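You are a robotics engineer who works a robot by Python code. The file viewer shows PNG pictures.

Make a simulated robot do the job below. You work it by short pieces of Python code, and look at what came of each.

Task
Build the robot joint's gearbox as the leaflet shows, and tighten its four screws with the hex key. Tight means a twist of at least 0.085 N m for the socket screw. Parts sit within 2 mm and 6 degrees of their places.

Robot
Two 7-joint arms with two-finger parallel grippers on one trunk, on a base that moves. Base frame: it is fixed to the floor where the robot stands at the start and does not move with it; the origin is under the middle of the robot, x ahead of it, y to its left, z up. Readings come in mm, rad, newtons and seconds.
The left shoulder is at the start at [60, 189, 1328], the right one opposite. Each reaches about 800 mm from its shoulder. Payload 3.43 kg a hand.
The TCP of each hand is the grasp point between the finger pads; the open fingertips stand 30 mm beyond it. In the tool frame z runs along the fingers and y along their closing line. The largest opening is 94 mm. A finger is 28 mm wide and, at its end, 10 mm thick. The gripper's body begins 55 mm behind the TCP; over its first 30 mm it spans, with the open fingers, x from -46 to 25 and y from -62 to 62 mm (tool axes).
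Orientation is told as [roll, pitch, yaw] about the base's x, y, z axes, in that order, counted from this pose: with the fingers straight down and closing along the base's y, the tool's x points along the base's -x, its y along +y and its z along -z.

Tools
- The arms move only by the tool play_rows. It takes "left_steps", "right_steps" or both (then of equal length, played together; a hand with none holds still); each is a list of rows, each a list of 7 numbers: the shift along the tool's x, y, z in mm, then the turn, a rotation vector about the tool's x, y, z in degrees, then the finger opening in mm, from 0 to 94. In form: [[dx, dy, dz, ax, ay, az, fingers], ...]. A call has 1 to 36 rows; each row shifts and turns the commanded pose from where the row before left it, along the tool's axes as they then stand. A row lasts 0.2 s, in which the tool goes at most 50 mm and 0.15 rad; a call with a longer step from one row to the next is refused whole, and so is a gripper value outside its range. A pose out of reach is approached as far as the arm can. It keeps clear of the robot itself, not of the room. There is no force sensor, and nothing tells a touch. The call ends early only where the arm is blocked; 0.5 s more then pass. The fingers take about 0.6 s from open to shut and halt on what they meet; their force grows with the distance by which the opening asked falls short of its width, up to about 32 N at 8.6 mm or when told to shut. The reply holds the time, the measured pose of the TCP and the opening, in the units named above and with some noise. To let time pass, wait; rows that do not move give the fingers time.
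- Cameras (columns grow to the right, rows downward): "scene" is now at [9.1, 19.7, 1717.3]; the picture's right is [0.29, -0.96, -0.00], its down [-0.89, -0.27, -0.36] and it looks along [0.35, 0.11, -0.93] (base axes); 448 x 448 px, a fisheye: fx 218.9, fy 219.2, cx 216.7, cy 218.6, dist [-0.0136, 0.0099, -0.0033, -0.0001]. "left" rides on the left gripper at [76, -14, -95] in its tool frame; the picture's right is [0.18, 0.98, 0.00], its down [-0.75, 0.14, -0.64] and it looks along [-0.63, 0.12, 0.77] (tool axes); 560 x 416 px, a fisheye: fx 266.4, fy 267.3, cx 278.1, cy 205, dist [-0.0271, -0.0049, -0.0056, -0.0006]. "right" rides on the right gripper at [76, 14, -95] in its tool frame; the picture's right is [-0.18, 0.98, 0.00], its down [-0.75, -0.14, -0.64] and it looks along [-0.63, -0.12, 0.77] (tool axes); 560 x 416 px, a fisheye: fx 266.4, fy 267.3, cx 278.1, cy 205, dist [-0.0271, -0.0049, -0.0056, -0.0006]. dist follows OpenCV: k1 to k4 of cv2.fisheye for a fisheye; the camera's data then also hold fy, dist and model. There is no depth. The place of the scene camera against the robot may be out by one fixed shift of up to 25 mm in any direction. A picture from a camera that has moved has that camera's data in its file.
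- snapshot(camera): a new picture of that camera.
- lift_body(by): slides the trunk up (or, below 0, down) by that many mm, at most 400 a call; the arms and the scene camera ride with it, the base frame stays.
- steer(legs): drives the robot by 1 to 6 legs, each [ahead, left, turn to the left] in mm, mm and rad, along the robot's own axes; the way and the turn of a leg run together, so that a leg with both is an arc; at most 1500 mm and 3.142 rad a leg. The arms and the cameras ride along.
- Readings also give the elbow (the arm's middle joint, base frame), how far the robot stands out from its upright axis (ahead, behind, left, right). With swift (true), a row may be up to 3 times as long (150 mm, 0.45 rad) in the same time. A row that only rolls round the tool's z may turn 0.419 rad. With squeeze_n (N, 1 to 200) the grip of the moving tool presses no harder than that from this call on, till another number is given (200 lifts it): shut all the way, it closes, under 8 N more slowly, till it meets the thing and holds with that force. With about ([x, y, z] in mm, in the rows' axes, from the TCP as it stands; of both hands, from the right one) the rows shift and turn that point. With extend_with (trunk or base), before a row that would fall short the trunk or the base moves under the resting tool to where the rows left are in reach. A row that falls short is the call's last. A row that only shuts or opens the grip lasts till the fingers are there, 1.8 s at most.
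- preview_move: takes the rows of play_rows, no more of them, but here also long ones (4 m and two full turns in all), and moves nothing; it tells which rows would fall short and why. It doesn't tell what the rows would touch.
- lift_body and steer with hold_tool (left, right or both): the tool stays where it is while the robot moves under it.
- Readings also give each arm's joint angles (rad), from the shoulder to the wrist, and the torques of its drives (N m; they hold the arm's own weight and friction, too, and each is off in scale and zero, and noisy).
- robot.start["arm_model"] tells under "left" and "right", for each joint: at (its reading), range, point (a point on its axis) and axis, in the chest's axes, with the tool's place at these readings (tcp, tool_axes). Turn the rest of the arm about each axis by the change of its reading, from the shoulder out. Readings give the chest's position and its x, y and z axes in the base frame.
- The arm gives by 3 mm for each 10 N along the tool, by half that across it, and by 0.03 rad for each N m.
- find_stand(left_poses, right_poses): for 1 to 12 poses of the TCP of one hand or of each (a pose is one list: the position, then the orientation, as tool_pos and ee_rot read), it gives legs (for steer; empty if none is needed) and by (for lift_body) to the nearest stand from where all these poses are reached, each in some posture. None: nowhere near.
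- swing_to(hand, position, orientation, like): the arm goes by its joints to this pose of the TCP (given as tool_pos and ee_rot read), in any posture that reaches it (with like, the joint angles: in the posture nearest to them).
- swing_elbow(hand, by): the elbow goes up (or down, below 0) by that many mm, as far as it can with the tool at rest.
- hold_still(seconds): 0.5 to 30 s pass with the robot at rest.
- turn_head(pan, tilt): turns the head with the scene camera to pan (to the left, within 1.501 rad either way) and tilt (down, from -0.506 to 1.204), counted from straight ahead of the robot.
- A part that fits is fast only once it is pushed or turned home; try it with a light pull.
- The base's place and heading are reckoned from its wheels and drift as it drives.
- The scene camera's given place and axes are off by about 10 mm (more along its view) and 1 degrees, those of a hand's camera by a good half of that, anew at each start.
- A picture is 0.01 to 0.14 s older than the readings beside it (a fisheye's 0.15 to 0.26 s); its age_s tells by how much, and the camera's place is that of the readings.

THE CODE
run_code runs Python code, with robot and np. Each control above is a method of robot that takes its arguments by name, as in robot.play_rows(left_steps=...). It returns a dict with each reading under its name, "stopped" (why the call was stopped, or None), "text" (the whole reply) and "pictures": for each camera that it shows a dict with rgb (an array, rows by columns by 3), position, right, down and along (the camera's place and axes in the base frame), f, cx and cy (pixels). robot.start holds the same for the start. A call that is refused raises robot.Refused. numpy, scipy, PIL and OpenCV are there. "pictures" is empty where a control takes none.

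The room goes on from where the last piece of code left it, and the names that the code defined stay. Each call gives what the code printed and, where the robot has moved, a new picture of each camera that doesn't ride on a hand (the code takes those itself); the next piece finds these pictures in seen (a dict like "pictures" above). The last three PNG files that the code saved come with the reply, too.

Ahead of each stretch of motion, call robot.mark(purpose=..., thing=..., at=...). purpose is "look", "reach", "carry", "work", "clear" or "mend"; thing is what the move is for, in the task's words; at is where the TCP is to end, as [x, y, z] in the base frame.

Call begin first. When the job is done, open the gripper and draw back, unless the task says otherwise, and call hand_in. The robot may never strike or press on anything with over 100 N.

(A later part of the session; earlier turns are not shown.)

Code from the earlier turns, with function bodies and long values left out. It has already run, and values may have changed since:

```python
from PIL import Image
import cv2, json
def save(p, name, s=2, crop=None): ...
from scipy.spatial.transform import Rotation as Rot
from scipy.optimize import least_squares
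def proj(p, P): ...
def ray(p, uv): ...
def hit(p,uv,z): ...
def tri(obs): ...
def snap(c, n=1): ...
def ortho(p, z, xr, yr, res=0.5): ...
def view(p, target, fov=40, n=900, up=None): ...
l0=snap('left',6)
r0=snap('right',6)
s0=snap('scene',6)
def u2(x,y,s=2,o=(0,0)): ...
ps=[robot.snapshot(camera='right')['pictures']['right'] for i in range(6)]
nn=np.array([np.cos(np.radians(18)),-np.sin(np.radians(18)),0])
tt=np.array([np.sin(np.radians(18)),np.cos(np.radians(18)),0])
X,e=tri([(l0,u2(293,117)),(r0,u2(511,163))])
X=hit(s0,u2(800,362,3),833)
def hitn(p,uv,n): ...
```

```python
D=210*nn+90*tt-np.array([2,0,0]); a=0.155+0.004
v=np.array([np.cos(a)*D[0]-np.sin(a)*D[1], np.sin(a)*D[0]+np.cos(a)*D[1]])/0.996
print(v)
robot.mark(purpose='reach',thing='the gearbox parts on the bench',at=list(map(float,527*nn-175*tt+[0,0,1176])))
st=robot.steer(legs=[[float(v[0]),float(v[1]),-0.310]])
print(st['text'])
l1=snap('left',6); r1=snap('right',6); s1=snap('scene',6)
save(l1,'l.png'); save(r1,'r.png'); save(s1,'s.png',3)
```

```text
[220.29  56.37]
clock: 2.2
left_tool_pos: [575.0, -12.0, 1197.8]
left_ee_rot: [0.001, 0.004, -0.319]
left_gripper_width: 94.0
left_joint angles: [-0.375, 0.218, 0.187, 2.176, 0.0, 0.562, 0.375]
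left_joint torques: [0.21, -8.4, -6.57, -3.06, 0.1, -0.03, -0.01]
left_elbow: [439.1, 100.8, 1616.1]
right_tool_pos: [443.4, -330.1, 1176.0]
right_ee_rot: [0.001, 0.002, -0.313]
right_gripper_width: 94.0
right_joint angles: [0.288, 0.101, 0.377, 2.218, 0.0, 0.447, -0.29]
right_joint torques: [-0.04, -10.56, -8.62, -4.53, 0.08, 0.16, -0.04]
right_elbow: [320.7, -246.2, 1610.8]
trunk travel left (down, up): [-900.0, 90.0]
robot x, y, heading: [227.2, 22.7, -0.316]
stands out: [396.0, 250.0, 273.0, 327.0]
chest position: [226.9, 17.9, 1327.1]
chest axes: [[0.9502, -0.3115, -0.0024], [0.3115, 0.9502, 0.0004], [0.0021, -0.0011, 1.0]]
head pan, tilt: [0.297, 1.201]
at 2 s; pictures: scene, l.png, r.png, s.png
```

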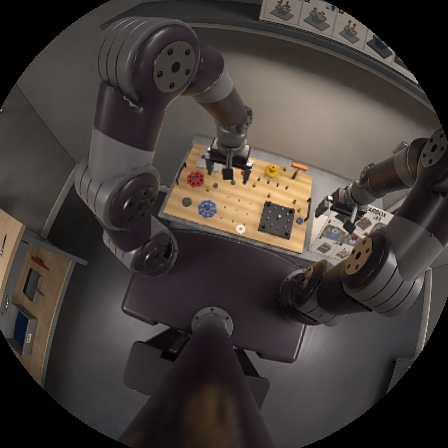

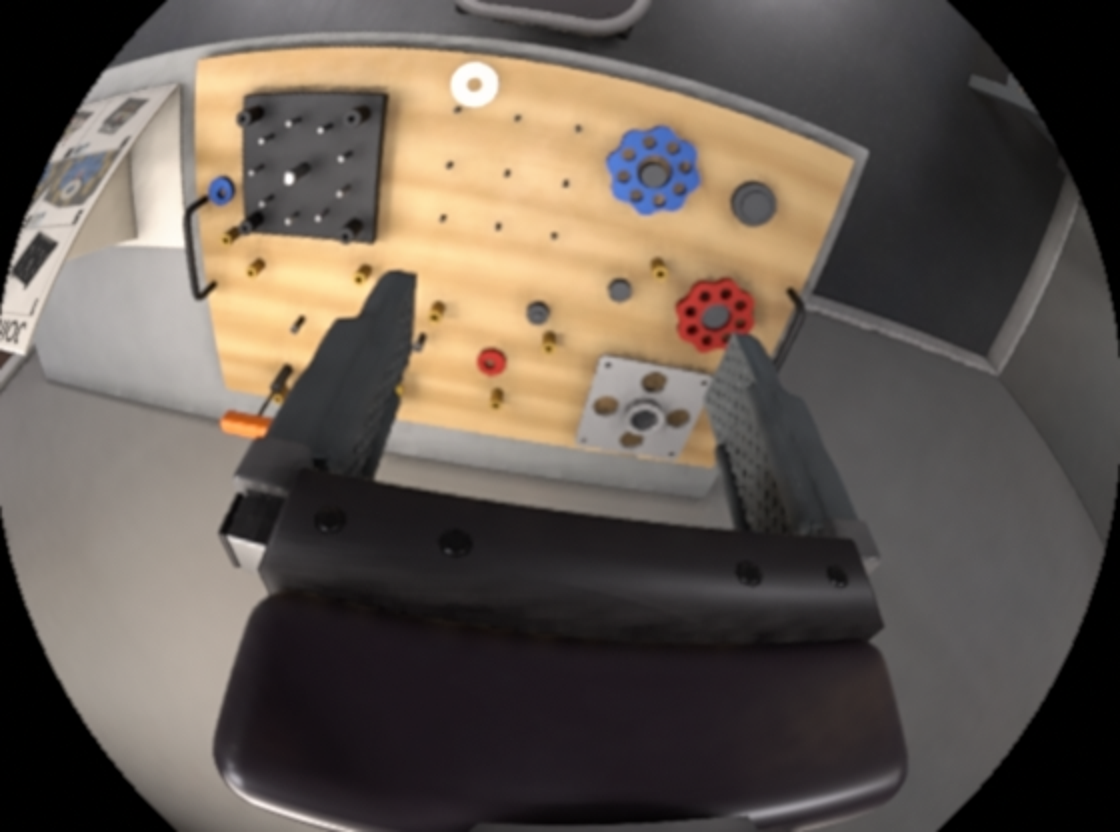

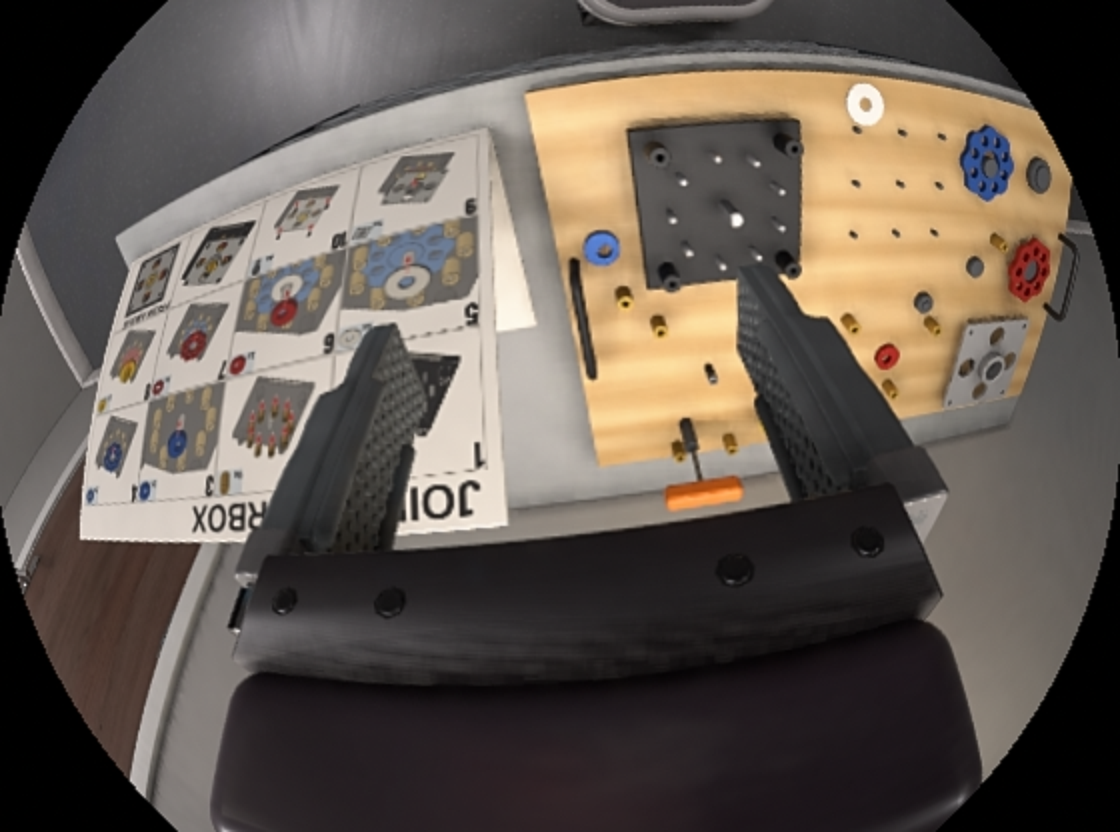

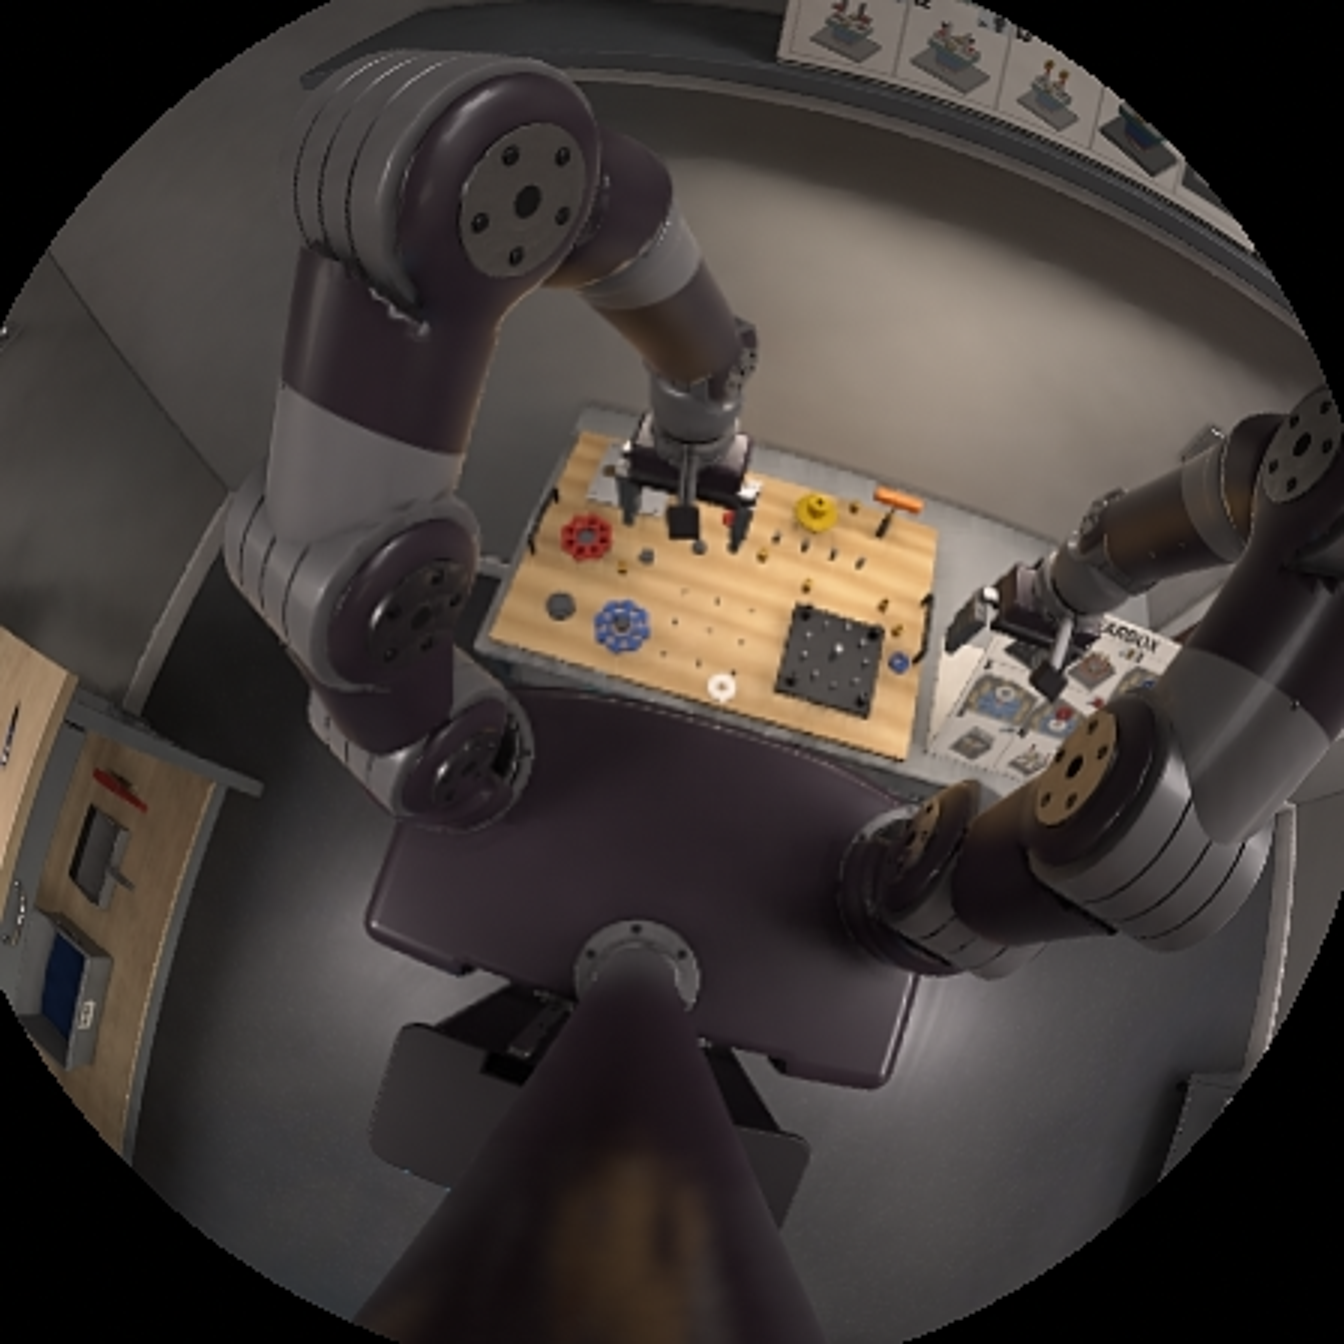

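```python
RW=np.array([nn,tt,[0,0,1.]])  # base -> bench frame
def toW(p):
    q=dict(p)
    for k in ('position','right','down','along'): q[k]=RW@np.asarray(p[k],float)
    return q
def camT(p):
    M=np.stack([p['right'],p['down'],p['along']],1); U,_,Vt=np.linalg.svd(M)
    T=np.eye(4); T[:3,:3]=U@Vt; T[:3,3]=p['position']; return T
inv=np.linalg.inv
for a,b,sa,sb in ((l0,l1,s0,s1),(r0,r1,s0,s1)):
    A=inv(camT(sa))@camT(a); B=inv(camT(sb))@camT(b); E=inv(A)@B
    print(E[:3,3],Rot.from_matrix(E[:3,:3]).as_rotvec()*1000)
L1,R1,S1=toW(l1),toW(r1),toW(s1)
print(L1['position'],R1['position'],S1['position'])
ims=[ortho(p,842,(470,920),(-220,470),0.5) for p in (L1,R1)]
Image.fromarray(np.vstack(ims)).save('o.png')
cs=np.array([u2(508,525),u2(80,540),u2(128,262),u2(490,128)])
H=None
# leaflet corners by two views
print(tri([(toW(r0),u2(38,517)),(R1,u2(80,540))]),tri([(toW(r0),u2(458,256)),(R1,u2(490,128))]),tri([(toW(r0),u2(106,256)),(R1,u2(128,262))]))
Image.fromarray(view(R1,(620,-430,950),80,1400)).save('v.png')
print('shelf',tri([(toW(s0),u2(957,52,3)),(S1,u2(778,62,3))]))
```

```text
[0.08 1.64 1.03] [1.22 0.68 1.86]
[-0.3  -1.18  1.52] [0.5  3.49 0.8 ]
[ 474.96  151.07 1293.5 ] [ 448.74 -163.01 1268.6 ] [ 217.95  108.78 1717.2 ]
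(array([ 659.12, -653.4 , 1096.61]), [array([-0.2,  0. ]), array([ 0.2, -0.1])]) (array([ 509.41, -230.39,  817.62]), [array([ 0.2, -0.2]), array([-0.2,  0.3])]) (array([ 501.73, -662.27,  836.46]), [array([ 0.6, -0.6]), array([-0.5,  0.8])])
shelf (array([ 724.28,  169.81, 1571.11]), [array([ 0.1, -0.1]), array([-0.2,  0.2])])
at 2 s; pictures: o.png, v.png
```

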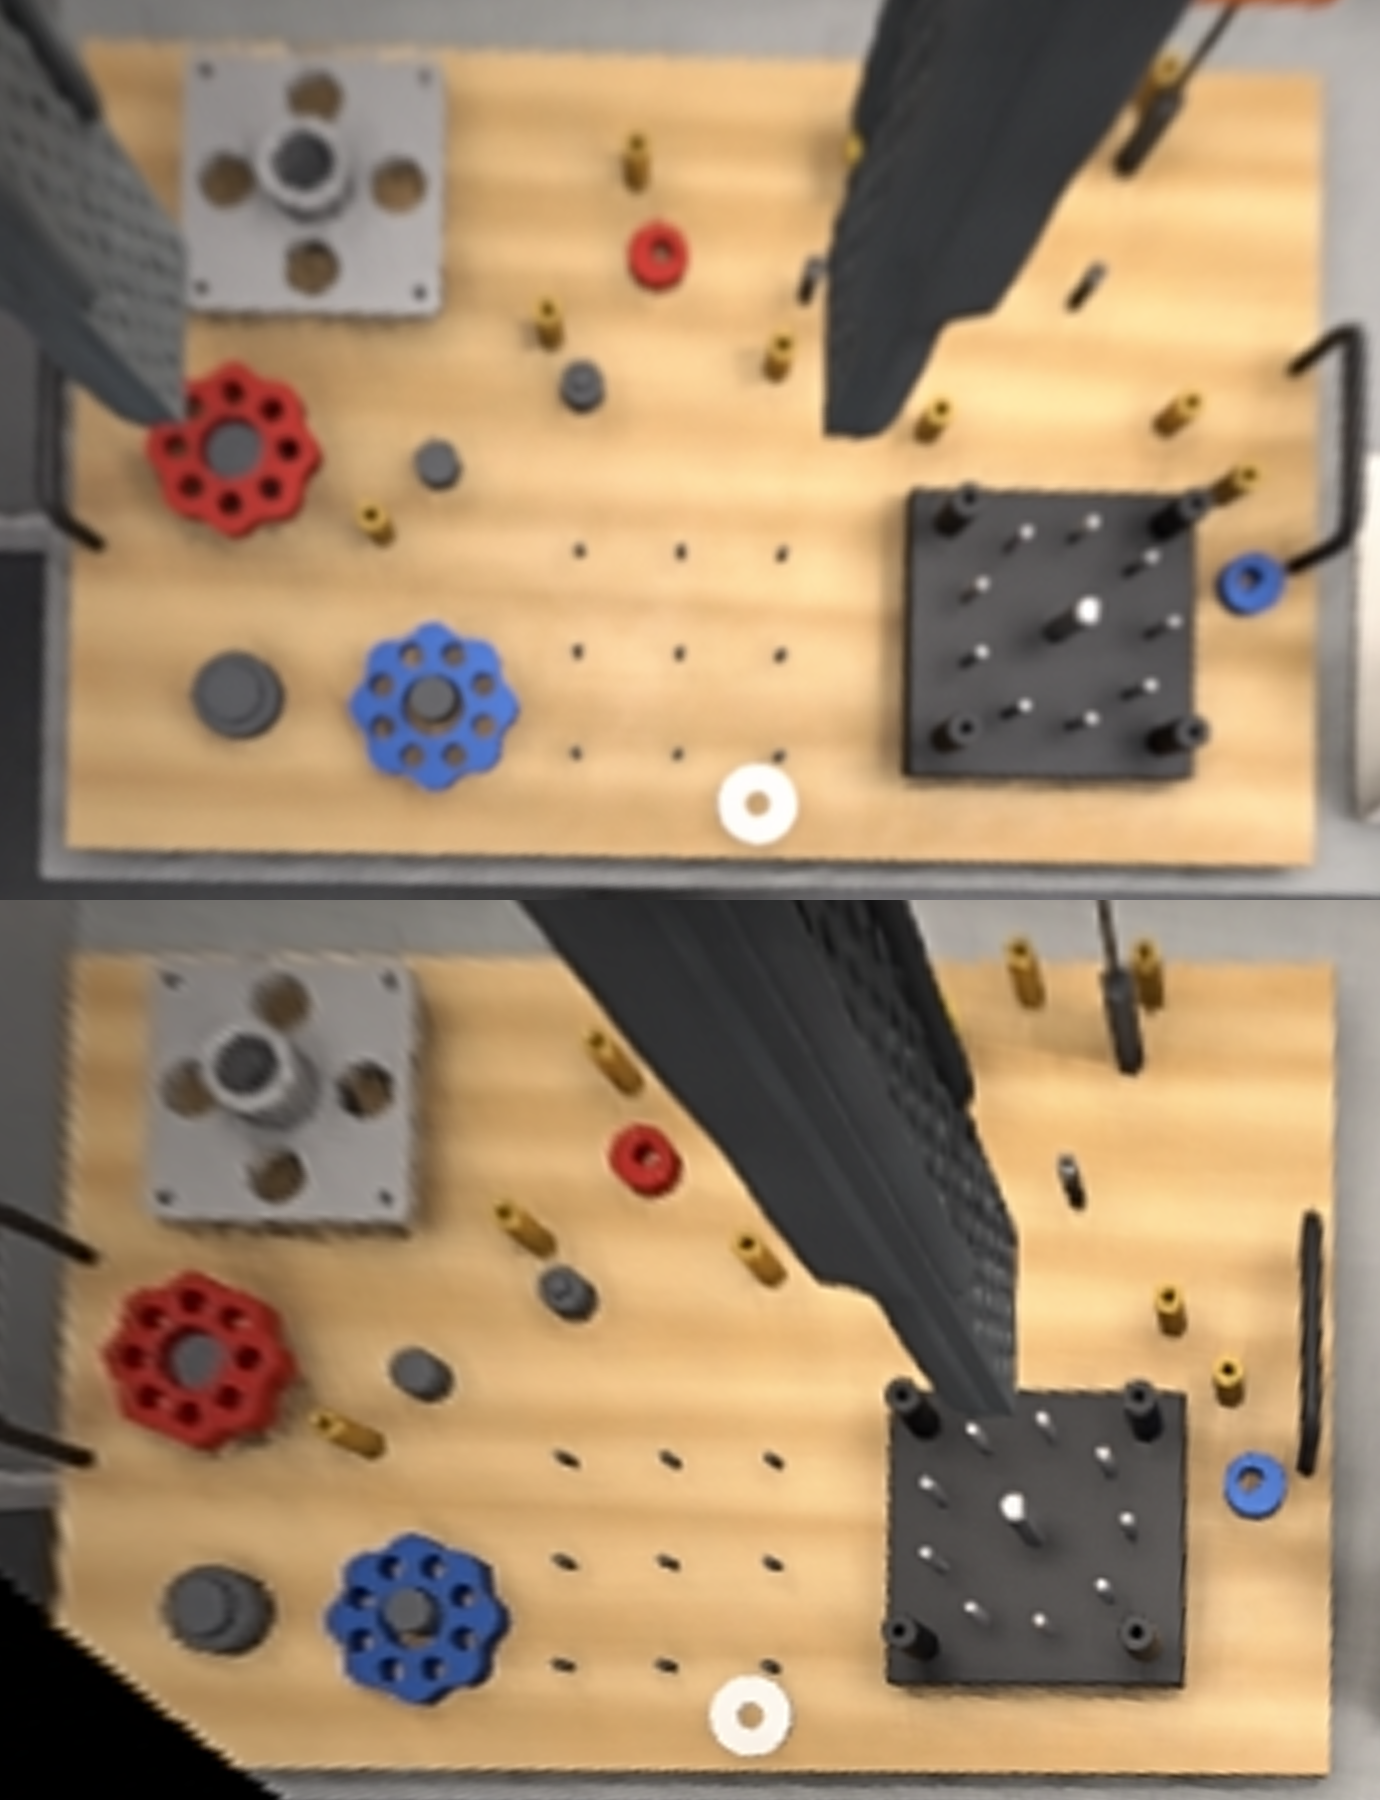

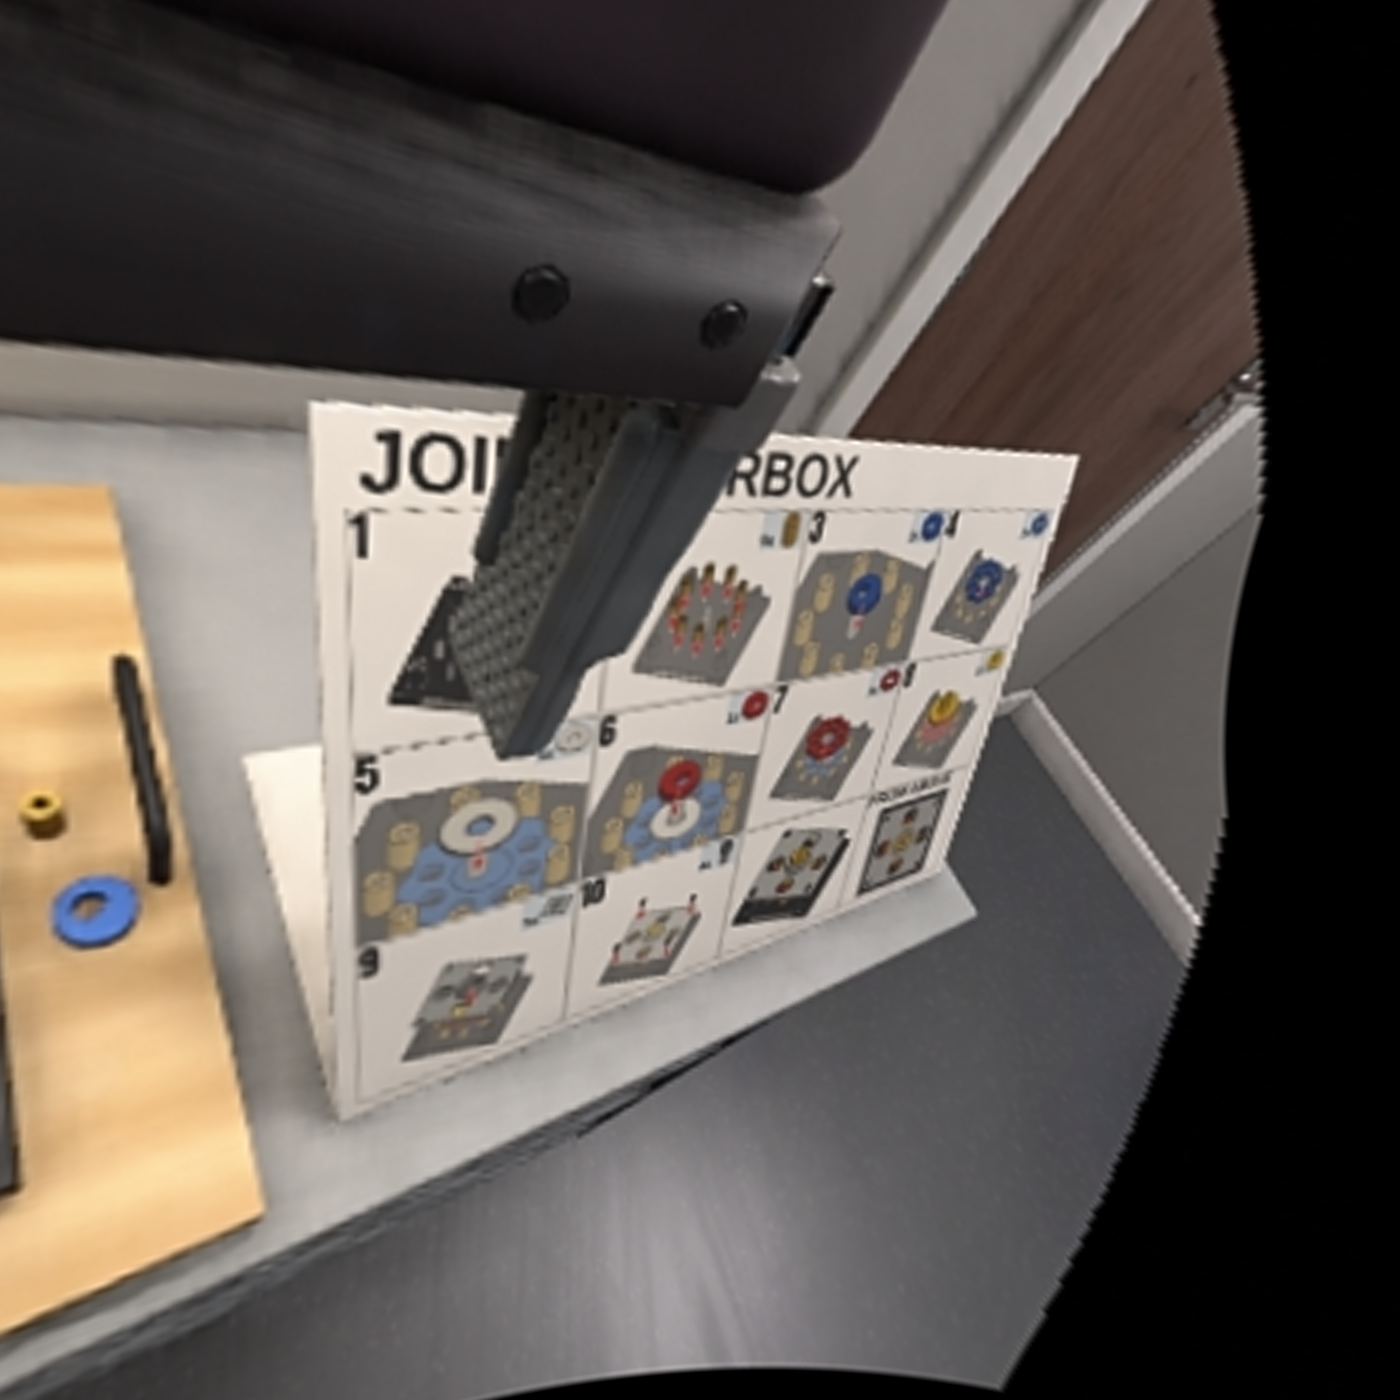

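```python
R0=np.diag([-1.,1,-1])
def mkT(p,R):
    T=np.eye(4); T[:3,:3]=R; T[:3,3]=p; return T
def readT(st,h):
    return mkT(RW@np.array(st[h+'_tool_pos']), RW@Rot.from_euler('xyz',st[h+'_ee_rot']).as_matrix()@R0)
def pose(x,y,z,yaw=0,tilt=0,roll=0):
    # bench frame; tilt>0: fingers point forward (away from the camera side)
    return mkT([x,y,z],Rot.from_euler('xyz',[roll,-tilt,yaw],degrees=True).as_matrix()@R0)
def unp(T):
    e=Rot.from_matrix(T[:3,:3]@R0).as_euler('xyz',degrees=True); return np.r_[T[:3,3],e[2],-e[1],e[0]]
def v6(T): return np.r_[T[:3,3],Rot.from_matrix(T[:3,:3]).as_rotvec()*1000]
def T6(v): return mkT(v[:3],Rot.from_rotvec(np.asarray(v[3:6])/1000).as_matrix())
log=[(robot.start,toW(l0),toW(r0)),(st,L1,R1)]
robot.mark(purpose='reach',thing='the gearbox parts on the bench',at=[443,-330,1060])
st=robot.lift_body(by=-115)
print(st['text'])
L2,R2,S2=[toW(snap(c,8)) for c in ('left','right','scene')]
log.append((st,L2,R2))
for s_,a,b in log:
    print(v6(inv(readT(s_,'left'))@camT(a)), v6(inv(readT(s_,'right'))@camT(b)))
save(L2,'l.png'); save(R2,'r.png')
```

```text
clock: 4.2
left_tool_pos: [572.7, -11.8, 1083.9]
left_ee_rot: [-0.001, 0.002, -0.319]
left_gripper_width: 94.0
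left_joint angles: [-0.375, 0.216, 0.187, 2.176, 0.0, 0.562, 0.375]
left_joint torques: [0.16, -7.42, -6.24, -3.56, 0.11, -0.13, -0.03]
left_elbow: [437.2, 98.1, 1501.4]
right_tool_pos: [442.2, -330.6, 1060.8]
right_ee_rot: [0.0, 0.0, -0.313]
right_gripper_width: 94.0
right_joint angles: [0.288, 0.098, 0.38, 2.217, 0.0, 0.447, -0.29]
right_joint torques: [-0.05, -9.36, -8.23, -5.02, 0.09, 0.03, -0.04]
right_elbow: [321.5, -243.5, 1494.7]
trunk travel left (down, up): [-785.0, 205.0]
robot x, y, heading: [227.1, 22.8, -0.316]
stands out: [394.0, 250.0, 273.0, 327.0]
chest position: [224.8, 19.0, 1212.2]
chest axes: [[0.9502, -0.3115, -0.0008], [0.3115, 0.9502, 0.0004], [0.0006, -0.0007, 1.0]]
head pan, tilt: [0.297, 1.201]
[  76.65  -15.65  -94.85 -581.97 -481.93 1322.57] [  75.89   13.81  -94.34 -504.56 -608.75 1677.91]
[  75.91  -15.48  -95.41 -579.98 -481.1  1323.57] [  75.14   14.09  -92.44 -504.64 -608.41 1680.44]
[  76.89  -15.    -95.83 -583.78 -479.17 1322.39] [  76.15   14.77  -94.8  -505.72 -607.73 1680.22]
at 4 s; pictures: scene, l.png, r.png
```

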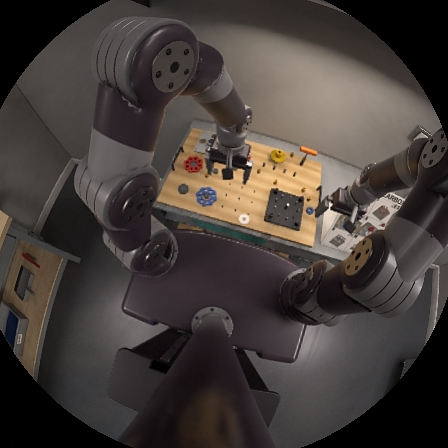

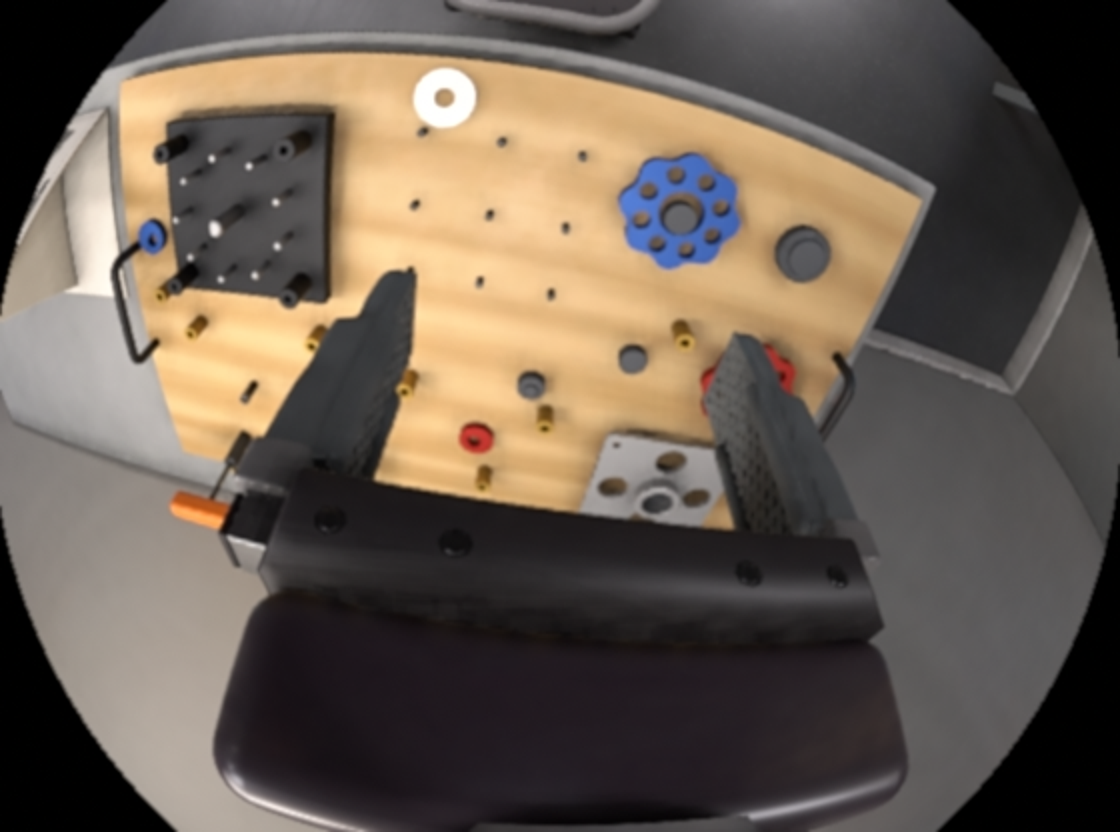

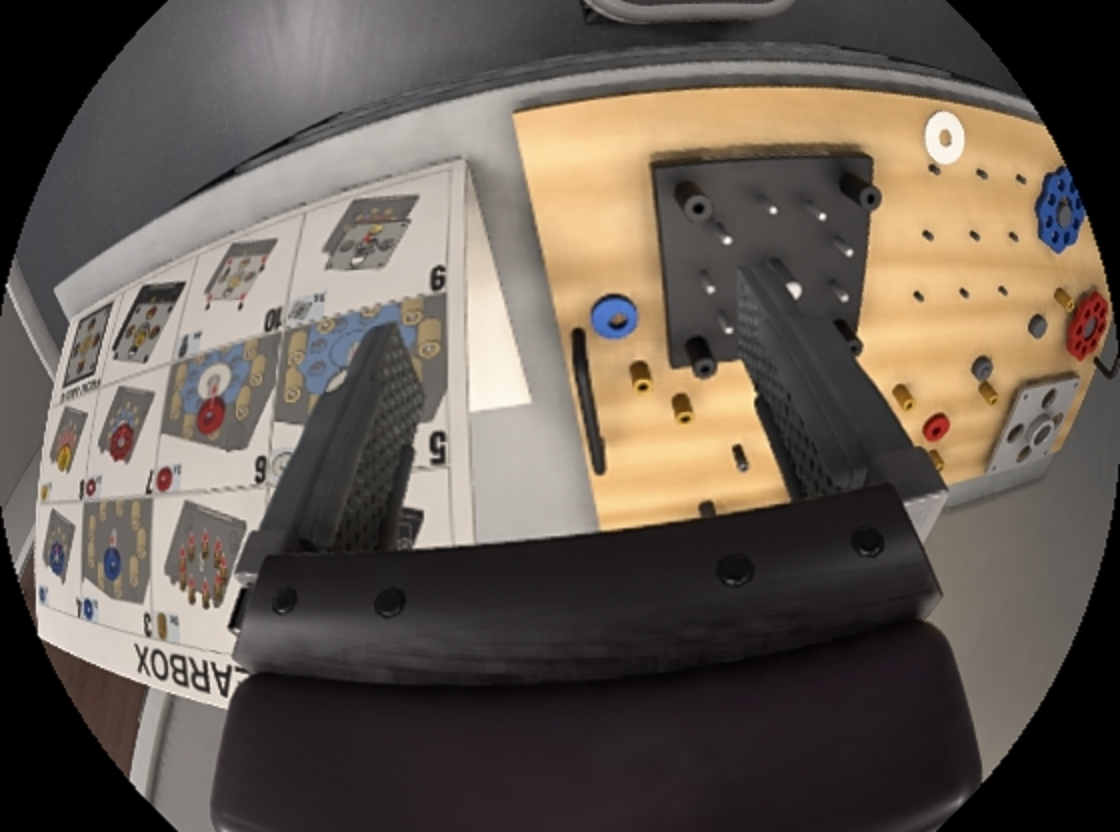

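```python
HE={}
for h,i in (('left',1),('right',2)):
    HE[h]=T6(np.mean([v6(inv(readT(l[0],h))@camT(l[i])) for l in log],0))
def withT(p,T):
    q=dict(p); q['position']=T[:3,3].copy(); q['right']=T[:3,0].copy(); q['down']=T[:3,1].copy(); q['along']=T[:3,2].copy(); return q
def draw(p,name,crop,s,pts=(),lines=(),gamma=1,ret=False):
    x0,y0,x1,y1=[int(c) for c in crop]
    M=np.array([[1/s,0,x0-.5+.5/s],[0,1/s,y0-.5+.5/s]])
    im=cv2.warpAffine(p['rgb'],M,((x1-x0)*s,(y1-y0)*s),flags=cv2.INTER_CUBIC|cv2.WARP_INVERSE_MAP)
    im=(255*(im/255.)**gamma).astype(np.uint8); im=np.ascontiguousarray(im)
    f=lambda P:(proj(p,P)-[x0,y0]+.5)*s-.5
    for P in pts:
        u=f(np.array(P,float)); cv2.circle(im,(int(round(u[0]*16)),int(round(u[1]*16))),40,(0,255,0),-1,cv2.LINE_AA,4)
    for l in lines:
        u=f(np.array(l,float)); cv2.polylines(im,[np.round(u*16).astype(np.int32)],False,(0,255,255),1,cv2.LINE_AA,4)
    if ret: return im
    Image.fromarray(im).save(name)
def fingers(w=94):
    ls=[]
    for sg in (-1,1):
        y=sg*w/2
        ls+=[[(14,y,-20),(14,y,30),(-14,y,30),(-14,y,-20)],[(14,y,30),(14,y+sg*10,30),(-14,y+sg*10,30),(-14,y,30)]]
    return [np.concatenate([np.linspace(a,b,8) for a,b in zip(l[:-1],l[1:])]) for l in ls]
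draw(withT(L2,HE['left']),'l.png',(110,110,440,290),5,lines=fingers(),gamma=.6)
draw(withT(R2,HE['right']),'r.png',(120,110,450,290),5,lines=fingers(),gamma=.6)
```

```text
at 4 s; pictures: l.png, r.png
```

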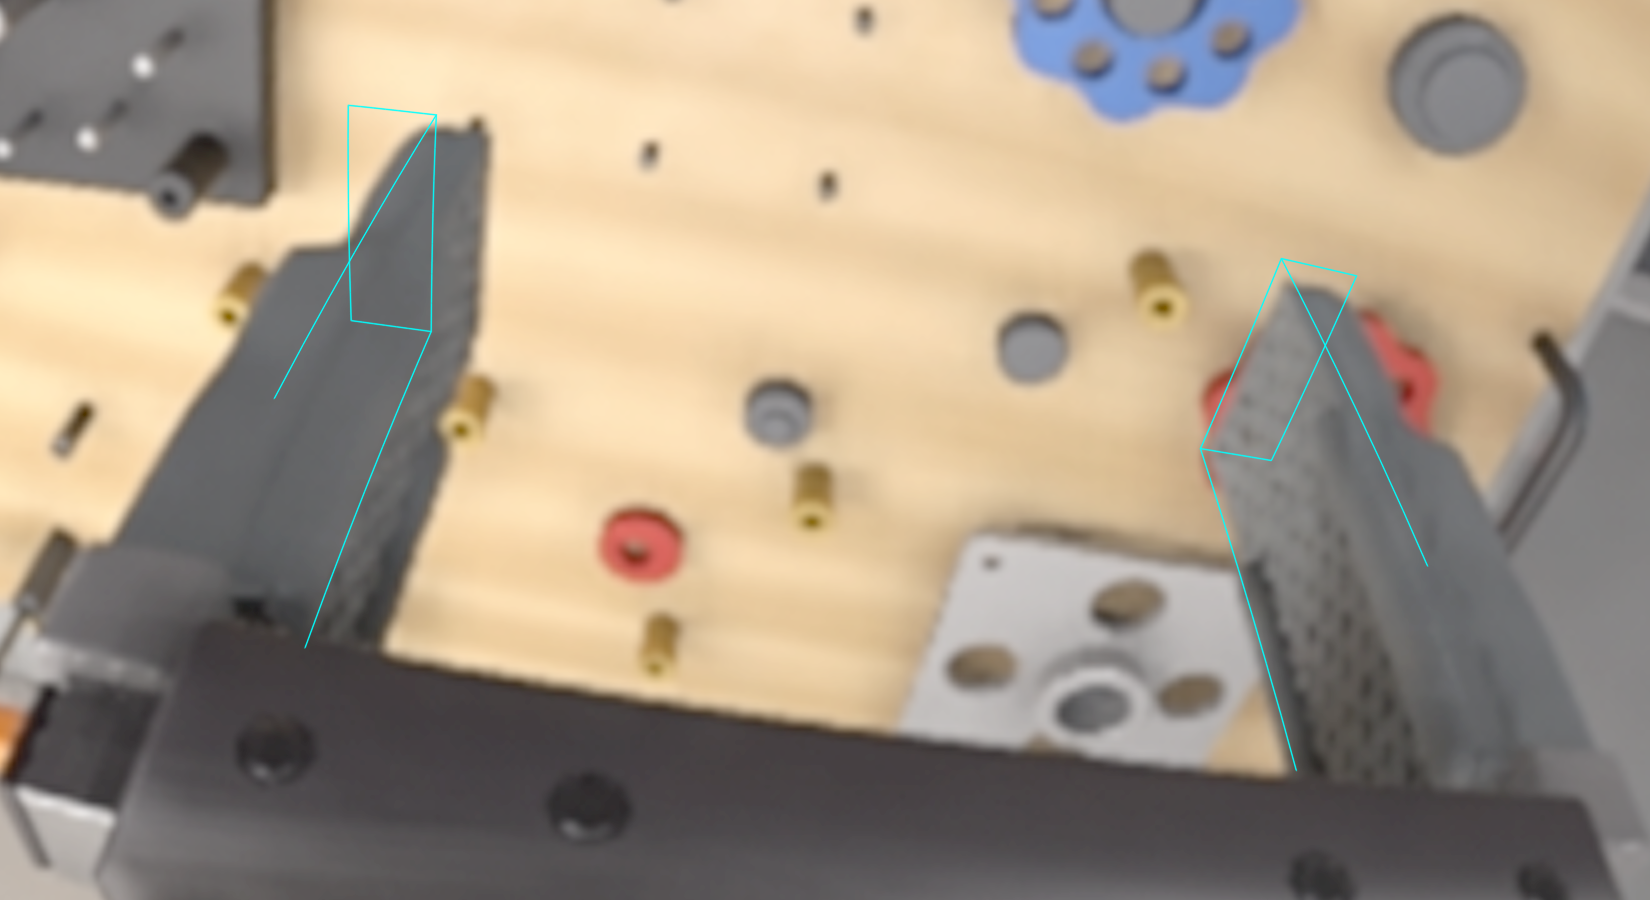

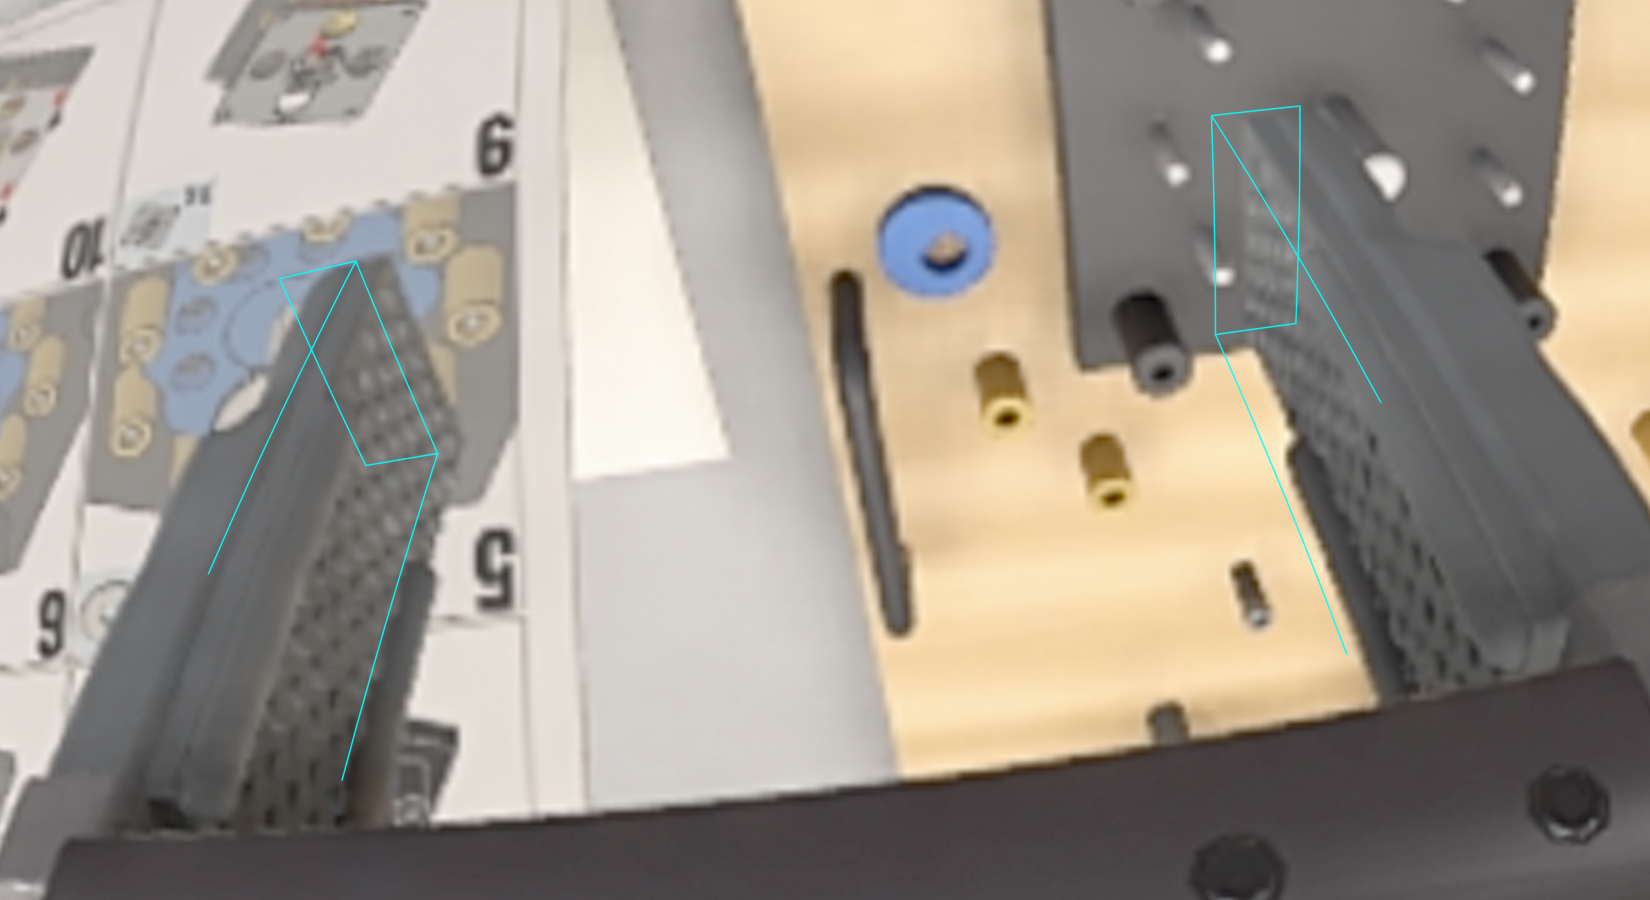

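```python
IM={'L1':L1,'R1':R1,'L2':L2,'R2':R2}
for k,p in IM.items(): p['h']='left' if k[0]=='L' else 'right'; p['T']=camT(p)
def blob(p,uv,r=3,sign=1,ch=None):
    g=p['rgb'].astype(float); g=g.mean(2) if ch is None else g@np.array(ch,float)
    g=g*sign; u=np.array(uv,float)
    for it in range(6):
        x0,y0=int(round(u[0]))-r-1,int(round(u[1]))-r-1
        w=g[y0:y0+2*r+3,x0:x0+2*r+3]
        if w.shape!=(2*r+3,2*r+3): return None
        Y,X=np.mgrid[y0:y0+2*r+3,x0:x0+2*r+3]
        m=np.clip(r+.5-np.hypot(X-u[0],Y-u[1]),0,1)
        hi=w[m>0].max(); lo=np.percentile(w[m>0],20)
        ww=np.clip(w-(lo+.5*(hi-lo)),0,None)*m
        u=np.array([(ww*X).sum(),(ww*Y).sum()])/ww.sum()
    return u
OB={}
def add(im,name,uv,s=0.4): OB[(im,name)]=(np.array(uv,float),s)
# pin k lies at -90+40k degrees (from bench x towards bench y)
man={'L1':{0:(251,173),1:(262,204),2:(288,221),3:(318,218),4:(339,195),5:(342,158),6:(321,130),7:(289,123),8:(261,141)},
'R1':{0:(673,219),1:(688,252),2:(723,265),4:(781,226),5:(781,191),6:(756,163),7:(718,159),8:(684,182)},
'L2':{0:(176,219),1:(191,257),2:(221,279),3:(255,275),4:(277,246),5:(276,202),6:(249,166),7:(212,158),8:(183,181)},
'R2':{0:(711,289),1:(729,330),4:(845,297),5:(849,252),6:(822,215),7:(773,209),8:(727,240)}}
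for im,d in man.items():
    for k,uv in d.items(): add(im,'pin%d'%k,blob(IM[im],u2(*uv),2),0.3)
man2={'spacer':{'L1':(474,84),'R1':(865,104),'L2':(444,98),'R2':(945,137)},
'rA':{'L1':(660,271),'R1':(1002,244),'L2':(685,342),'R2':(1069,306)},
'rB':{'L1':(549,347),'R1':(937,331),'L2':(545,427),'R2':(994,401)},
'rC':{'L1':(496,404),'R1':(895,395),'L2':(482,486)},
'rD':{'L1':(435,317),'R1':(854,329),'L2':(404,392),'R2':(909,405)},
'rE':{'L1':(360,279),'L2':(311,346)},
'rF':{'L1':(252,272),'R1':(660,332),'L2':(192,333),'R2':(685,418)},
'rG':{'L1':(227,240),'R1':(626,303),'L2':(159,296),'R2':(643,386)},
}
for nm,d in man2.items():
    for im,uv in d.items():
        u=blob(IM[im],u2(*uv),4,-1,(0,0,1)) if nm=='spacer' else u2(*uv)
        add(im,nm,u,0.4 if nm=='spacer' else 0.8)
for nm,d in {'bc_nr':{'L1':(197,60),'R1':(526,94),'L2':(121,82),'R2':(513,114)},'bc_nl':{'L1':(855,160),'L2':(922,199)},'bc_fr':{'L1':(223,388),'R1':(601,466),'L2':(183,452)}}.items():
    for im,uv in d.items(): add(im,nm,u2(*uv),0.8)
FO=[] # finger observations: hand, point in tool frame, uv, sigma
o=(110,110)
FO+=[('left',(14,-47,30),u2(490,131,5,o),1),('left',(-14,-47,30),u2(480,335,5,o),2),('left',(14,47,30),u2(1288,283,5,o),1),('left',(-14,47,30),u2(1208,445,5,o),2)]
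o=(120,110)
FO+=[('right',(14,-47,30),u2(394,255,5,o),1),('right',(-14,-47,30),u2(466,440,5,o),2),('right',(14,47,30),u2(1238,115,5,o),1),('right',(-14,47,30),u2(1245,322,5,o),2)]
DC={'left':np.zeros(6),'right':np.zeros(6)}; PT={}; DI={}
def cam(k,di=True):
    p=IM[k] if isinstance(k,str) else k
    T=p['T']@T6(DC[p['h']])
    if di and isinstance(k,str) and k in DI: T=T@T6(DI[k])
    return withT(p,T)
def BA(sp=0.4,sr=1.0,verbose=True):
    names=sorted({n for _,n in OB}); names=[n for n in names if sum(1 for _,m in OB if m==n)>=2]
    ims=sorted({i for i,n in OB if n in names})
    for n in names:
        if n not in PT: PT[n]=tri([(cam(i),OB[(i,m)][0]) for i,m in OB if m==n])[0]
    x0=np.concatenate([DC['left'],DC['right']]+[DI.get(i,np.zeros(6)) for i in ims]+[PT[n] for n in names])
    idx={i:[n for n in names if (i,n) in OB] for i in ims}
    ni={n:j for j,n in enumerate(names)}
    pre={i:(np.array([ni[n] for n in idx[i]]),np.array([OB[(i,n)][0] for n in idx[i]]),np.array([OB[(i,n)][1] for n in idx[i]])) for i in ims}
    def f(x,det=False):
        dc={'left':x[:6],'right':x[6:12]}; P=x[12+6*len(ims):].reshape(-1,3); r=[]; D={}
        for j,i in enumerate(ims):
            d=x[12+6*j:18+6*j]; p=IM[i]; q=withT(p,p['T']@T6(dc[p['h']])@T6(d))
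            a,uv,s=pre[i]; e=proj(q,P[a])-uv; D[i]=e
            r+=[(e/s[:,None]).ravel(),d/np.array([sp]*3+[sr]*3)]
        for h in dc: r.append(dc[h]/np.array([4.]*3+[10.]*3))
        fe=[]
        for h,X,uv,s in FO:
            e=proj(withT(L2 if h=='left' else R2,HE[h]@T6(dc[h])),X)-uv; r.append(e/s); fe.append(e)
        return (D,fe) if det else np.concatenate(r)
    sol=least_squares(f,x0,loss='soft_l1',f_scale=2); x=sol.x
    DC['left']=x[:6]; DC['right']=x[6:12]
    for j,i in enumerate(ims): DI[i]=x[12+6*j:18+6*j]
    for n,P in zip(names,x[12+6*len(ims):].reshape(-1,3)): PT[n]=P
    C=np.sqrt(np.diag(np.linalg.inv(sol.jac.T@sol.jac)))
    if verbose:
        D,fe=f(x,True); print('DC',DC,'\nsd',C[:12])
        for i in ims: print(i,DI[i],'rms %.2f'%np.sqrt((D[i]**2).mean()),[(n,e.round(1).tolist()) for n,e in zip(idx[i],D[i]) if np.abs(e).max()>2.5*OB[(i,n)][1]])
        print('fingers',np.array(fe).round(1).tolist())
BA()
for n in PT: print(n,PT[n])
```

```text
DC {'left': array([ -1.45,   1.92,  -8.54,  14.91, -11.96, -14.34]), 'right': array([-3.37,  1.47, -1.29,  4.88, -2.15, -0.98])} 
sd [0.87 0.89 1.09 5.12 4.62 2.97 0.81 0.81 1.02 4.91 4.5  3.4 ]
L1 [ 0.15 -0.13 -0.27  0.44  0.21  0.21] rms 0.29 []
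L2 [-0.27  0.16  0.19 -0.31 -0.42 -0.31] rms 0.25 []
R1 [-0.01  0.15 -0.1  -0.26  0.16  0.34] rms 0.29 []
R2 [ 0.12 -0.22  0.15  0.39 -0.04 -0.33] rms 0.26 []
fingers [[0.4, 0.1], [0.2, 0.3], [-0.1, -0.8], [0.3, 2.9], [-0.7, -0.1], [0.6, 1.4], [0.2, -0.3], [-0.8, 1.6]]
bc_fr [ 869.59 -197.    858.17]
bc_nl [484.78 420.83 854.03]
bc_nr [ 480.23 -196.7   857.54]
pin0 [ 590.59 -104.96  891.28]
pin1 [619.82 -94.49 891.07]
pin2 [635.76 -67.21 890.88]
pin3 [630.68 -36.66 890.39]
pin4 [606.66 -16.   891.  ]
pin5 [575.52 -15.67 891.43]
pin6 [551.26 -35.8  891.98]
pin7 [545.6  -66.51 892.08]
pin8 [561.27 -93.9  891.74]
rA [639.4  266.07 875.19]
rB [736.79 184.58 875.2 ]
rC [814.76 142.85 874.94]
rD [723.6   73.53 874.41]
rE [690.21   1.08 880.7 ]
rF [ 699.79 -121.52  872.99]
rG [ 664.66 -148.95  875.59]
spacer [507.82  81.63 859.28]
at 4 s; pictures: none, as the robot has not moved
```

```python
from scipy.spatial.transform import Slerp
def measT(h,p=None):
    p=p or toW(robot.snapshot(camera=h)['pictures'][h])
    return camT(p)@inv(HE[h])
CMD={h:measT(h) for h in ('left','right')}; GR={'left':94.,'right':94.}
print({h:unp(CMD[h]) for h in CMD})
def lerpT(A,B,t):
    r=Rot.from_matrix(A[:3,:3].T@B[:3,:3]).as_rotvec()
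    return mkT(A[:3,3]*(1-t)+B[:3,3]*t, A[:3,:3]@Rot.from_rotvec(r*t).as_matrix())
def dense(h,wps):
    # wps: list of (T, grip or None, speed mm/row, blend radius)
    Ts=[CMD[h]]+[w[0] for w in wps]; g=[GR[h]]
    for w in wps: g.append(g[-1] if w[1] is None else w[1])
    v=[w[2] for w in wps]; bl=[0]+[w[3] if len(w)>3 else 0 for w in wps]; bl[-1]=0
    Ln=[max(np.linalg.norm(b[:3,3]-a[:3,3]),1e-6) for a,b in zip(Ts[:-1],Ts[1:])]
    out=[(Ts[0],g[0],v[0])]
    for i in range(len(wps)):
        a=min(bl[i]/Ln[i],.5); b=min(bl[i+1]/Ln[i],.5 if i>0 and bl[i]>0 else .7)
        for t in np.linspace(a,1-b,30)[1:]: out.append((lerpT(Ts[i],Ts[i+1],t),g[i]+(g[i+1]-g[i])*t,v[i]))
        if b>0:
            c=min(bl[i+1]/Ln[i+1],.5); A=lerpT(Ts[i],Ts[i+1],1-b); B=lerpT(Ts[i+1],Ts[i+2],c)
            ga=g[i]+(g[i+1]-g[i])*(1-b); gb=g[i+1]+(g[i+2]-g[i+1])*c
            for t in np.linspace(0,1,20)[1:]:
                out.append((lerpT(lerpT(A,Ts[i+1],t),lerpT(Ts[i+1],B,t),t),ga+(gb-ga)*t,v[i]+(v[i+1]-v[i])*t))
    s=[0]
    for (A,_,_),(B,_,vv) in zip(out[:-1],out[1:]):
        d=v6(inv(A)@B); s.append(s[-1]+max(np.linalg.norm(d[:3])/vv,np.linalg.norm(d[3:])/135,1e-6))
    return out,np.array(s)
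def sample(out,s,N):
    k=np.arange(N)+.5; w=np.minimum(1,np.minimum(k,N-k)/2+.15); c=np.cumsum(w)/w.sum()*s[-1]
    res=[]
    for x in c:
        j=min(max(np.searchsorted(s,x),1),len(s)-1); t=min(1,(x-s[j-1])/(s[j]-s[j-1]))
        res.append((lerpT(out[j-1][0],out[j][0],t),out[j-1][1]+(out[j][1]-out[j-1][1])*t))
    return res
def nrows(s):
    for N in range(1,200):
        k=np.arange(N)+.5
        if np.minimum(1,np.minimum(k,N-k)/2+.15).sum()>=s[-1]: return N
def torows(h,seq):
    rows=[]; T=CMD[h]
    for B,g in seq:
        d=v6(inv(T)@B); rows.append([round(float(x),4) for x in list(d[:3])+list(np.degrees(d[3:]/1000))+[np.clip(g,0,94)]]); T=B
    return rows
def mkseq(h,wps,N=None):
    o,s=dense(h,wps); return sample(o,s,max(N or 0,nrows(s)))
ST=st; HIST=[]
def play(seqs,preview=False,quiet=False,**kw):
    global ST
    N=max(len(q) for q in seqs.values())
    seqs={h:q+[q[-1]]*(N-len(q)) for h,q in seqs.items()}
    rows={h:torows(h,q) for h,q in seqs.items()}
    if preview:
        r=robot.preview_move(**{h+'_steps':x[:36] for h,x in rows.items()}); print(N,'rows:',r['text']); return r
    for a in range(0,N,36):
        ST=robot.play_rows(**{h+'_steps':x[a:a+36] for h,x in rows.items()},**kw)
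        HIST.append(ST)
        for h,q in seqs.items(): CMD[h],GR[h]=q[min(a+36,N)-1]
        if ST['stopped']: print('STOPPED',ST['stopped'],ST['text']); break
    if not quiet:
        for h in seqs:
            M=measT(h); print(h,N,'rows t',ST['clock'],'cmd',unp(CMD[h]),'err',unp(M)-unp(CMD[h]),'w',ST[h+'_gripper_width'])
    return ST
def go(left=None,right=None,preview=False,quiet=False,**kw):
    return play({h:mkseq(h,w) for h,w in (('left',left),('right',right)) if w},preview,quiet,**kw)
def mark(purpose,thing,T):
    P=T[:3,3] if np.ndim(T)==2 else np.array(T,float)
    robot.mark(purpose=purpose,thing=thing,at=[round(float(x),1) for x in RW.T@P])
def shot(h,name=None,n=6):
    p=toW(snap(h,n)); p['h']=h; p['T']=camT(p); p['w']=ST[h+'_gripper_width']; p['st']=ST
    if name: IM[name]=p
    return p
wr=[(pose(500,-520,1040,0,30),24,42)]
wl=[(pose(639,266,965,10,0),28,40)]
go(left=wl,preview=True); go(right=wr,preview=True)
```

```text
{'left': array([ 547.91,  166.4 , 1084.4 ,   -0.21,   -0.11,    0.06]), 'right': array([ 522.3 , -177.16, 1061.74,    0.05,    0.01,    0.06])}
6 rows: every row is in reach
10 rows: every row is in reach
at 4 s; pictures: scene
```

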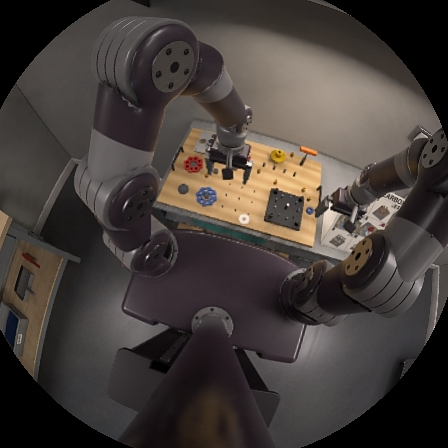

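```python
wl=[(pose(639,266,960,0,0),28,40)]
mark('look','the leaflet (right hand) while the left hand goes over the first roller',wr[0][0])
go(left=wl,right=wr)
L3=shot('left','L3',8); R3=shot('right','R3',12)
save(L3,'l.png'); save(R3,'r.png',3)
```

```text
left 10 rows t 7.3 cmd [639. 266. 960.   0.  -0.  -0.] err [-2.02  0.56 -0.08 -0.3  -0.06 -0.15] w 28.1
right 10 rows t 7.3 cmd [ 500. -520. 1040.    0.   30.    0.] err [-2.5   0.8   0.82  0.05 -0.34  0.01] w 24.1
at 7 s; pictures: scene, l.png, r.png
```

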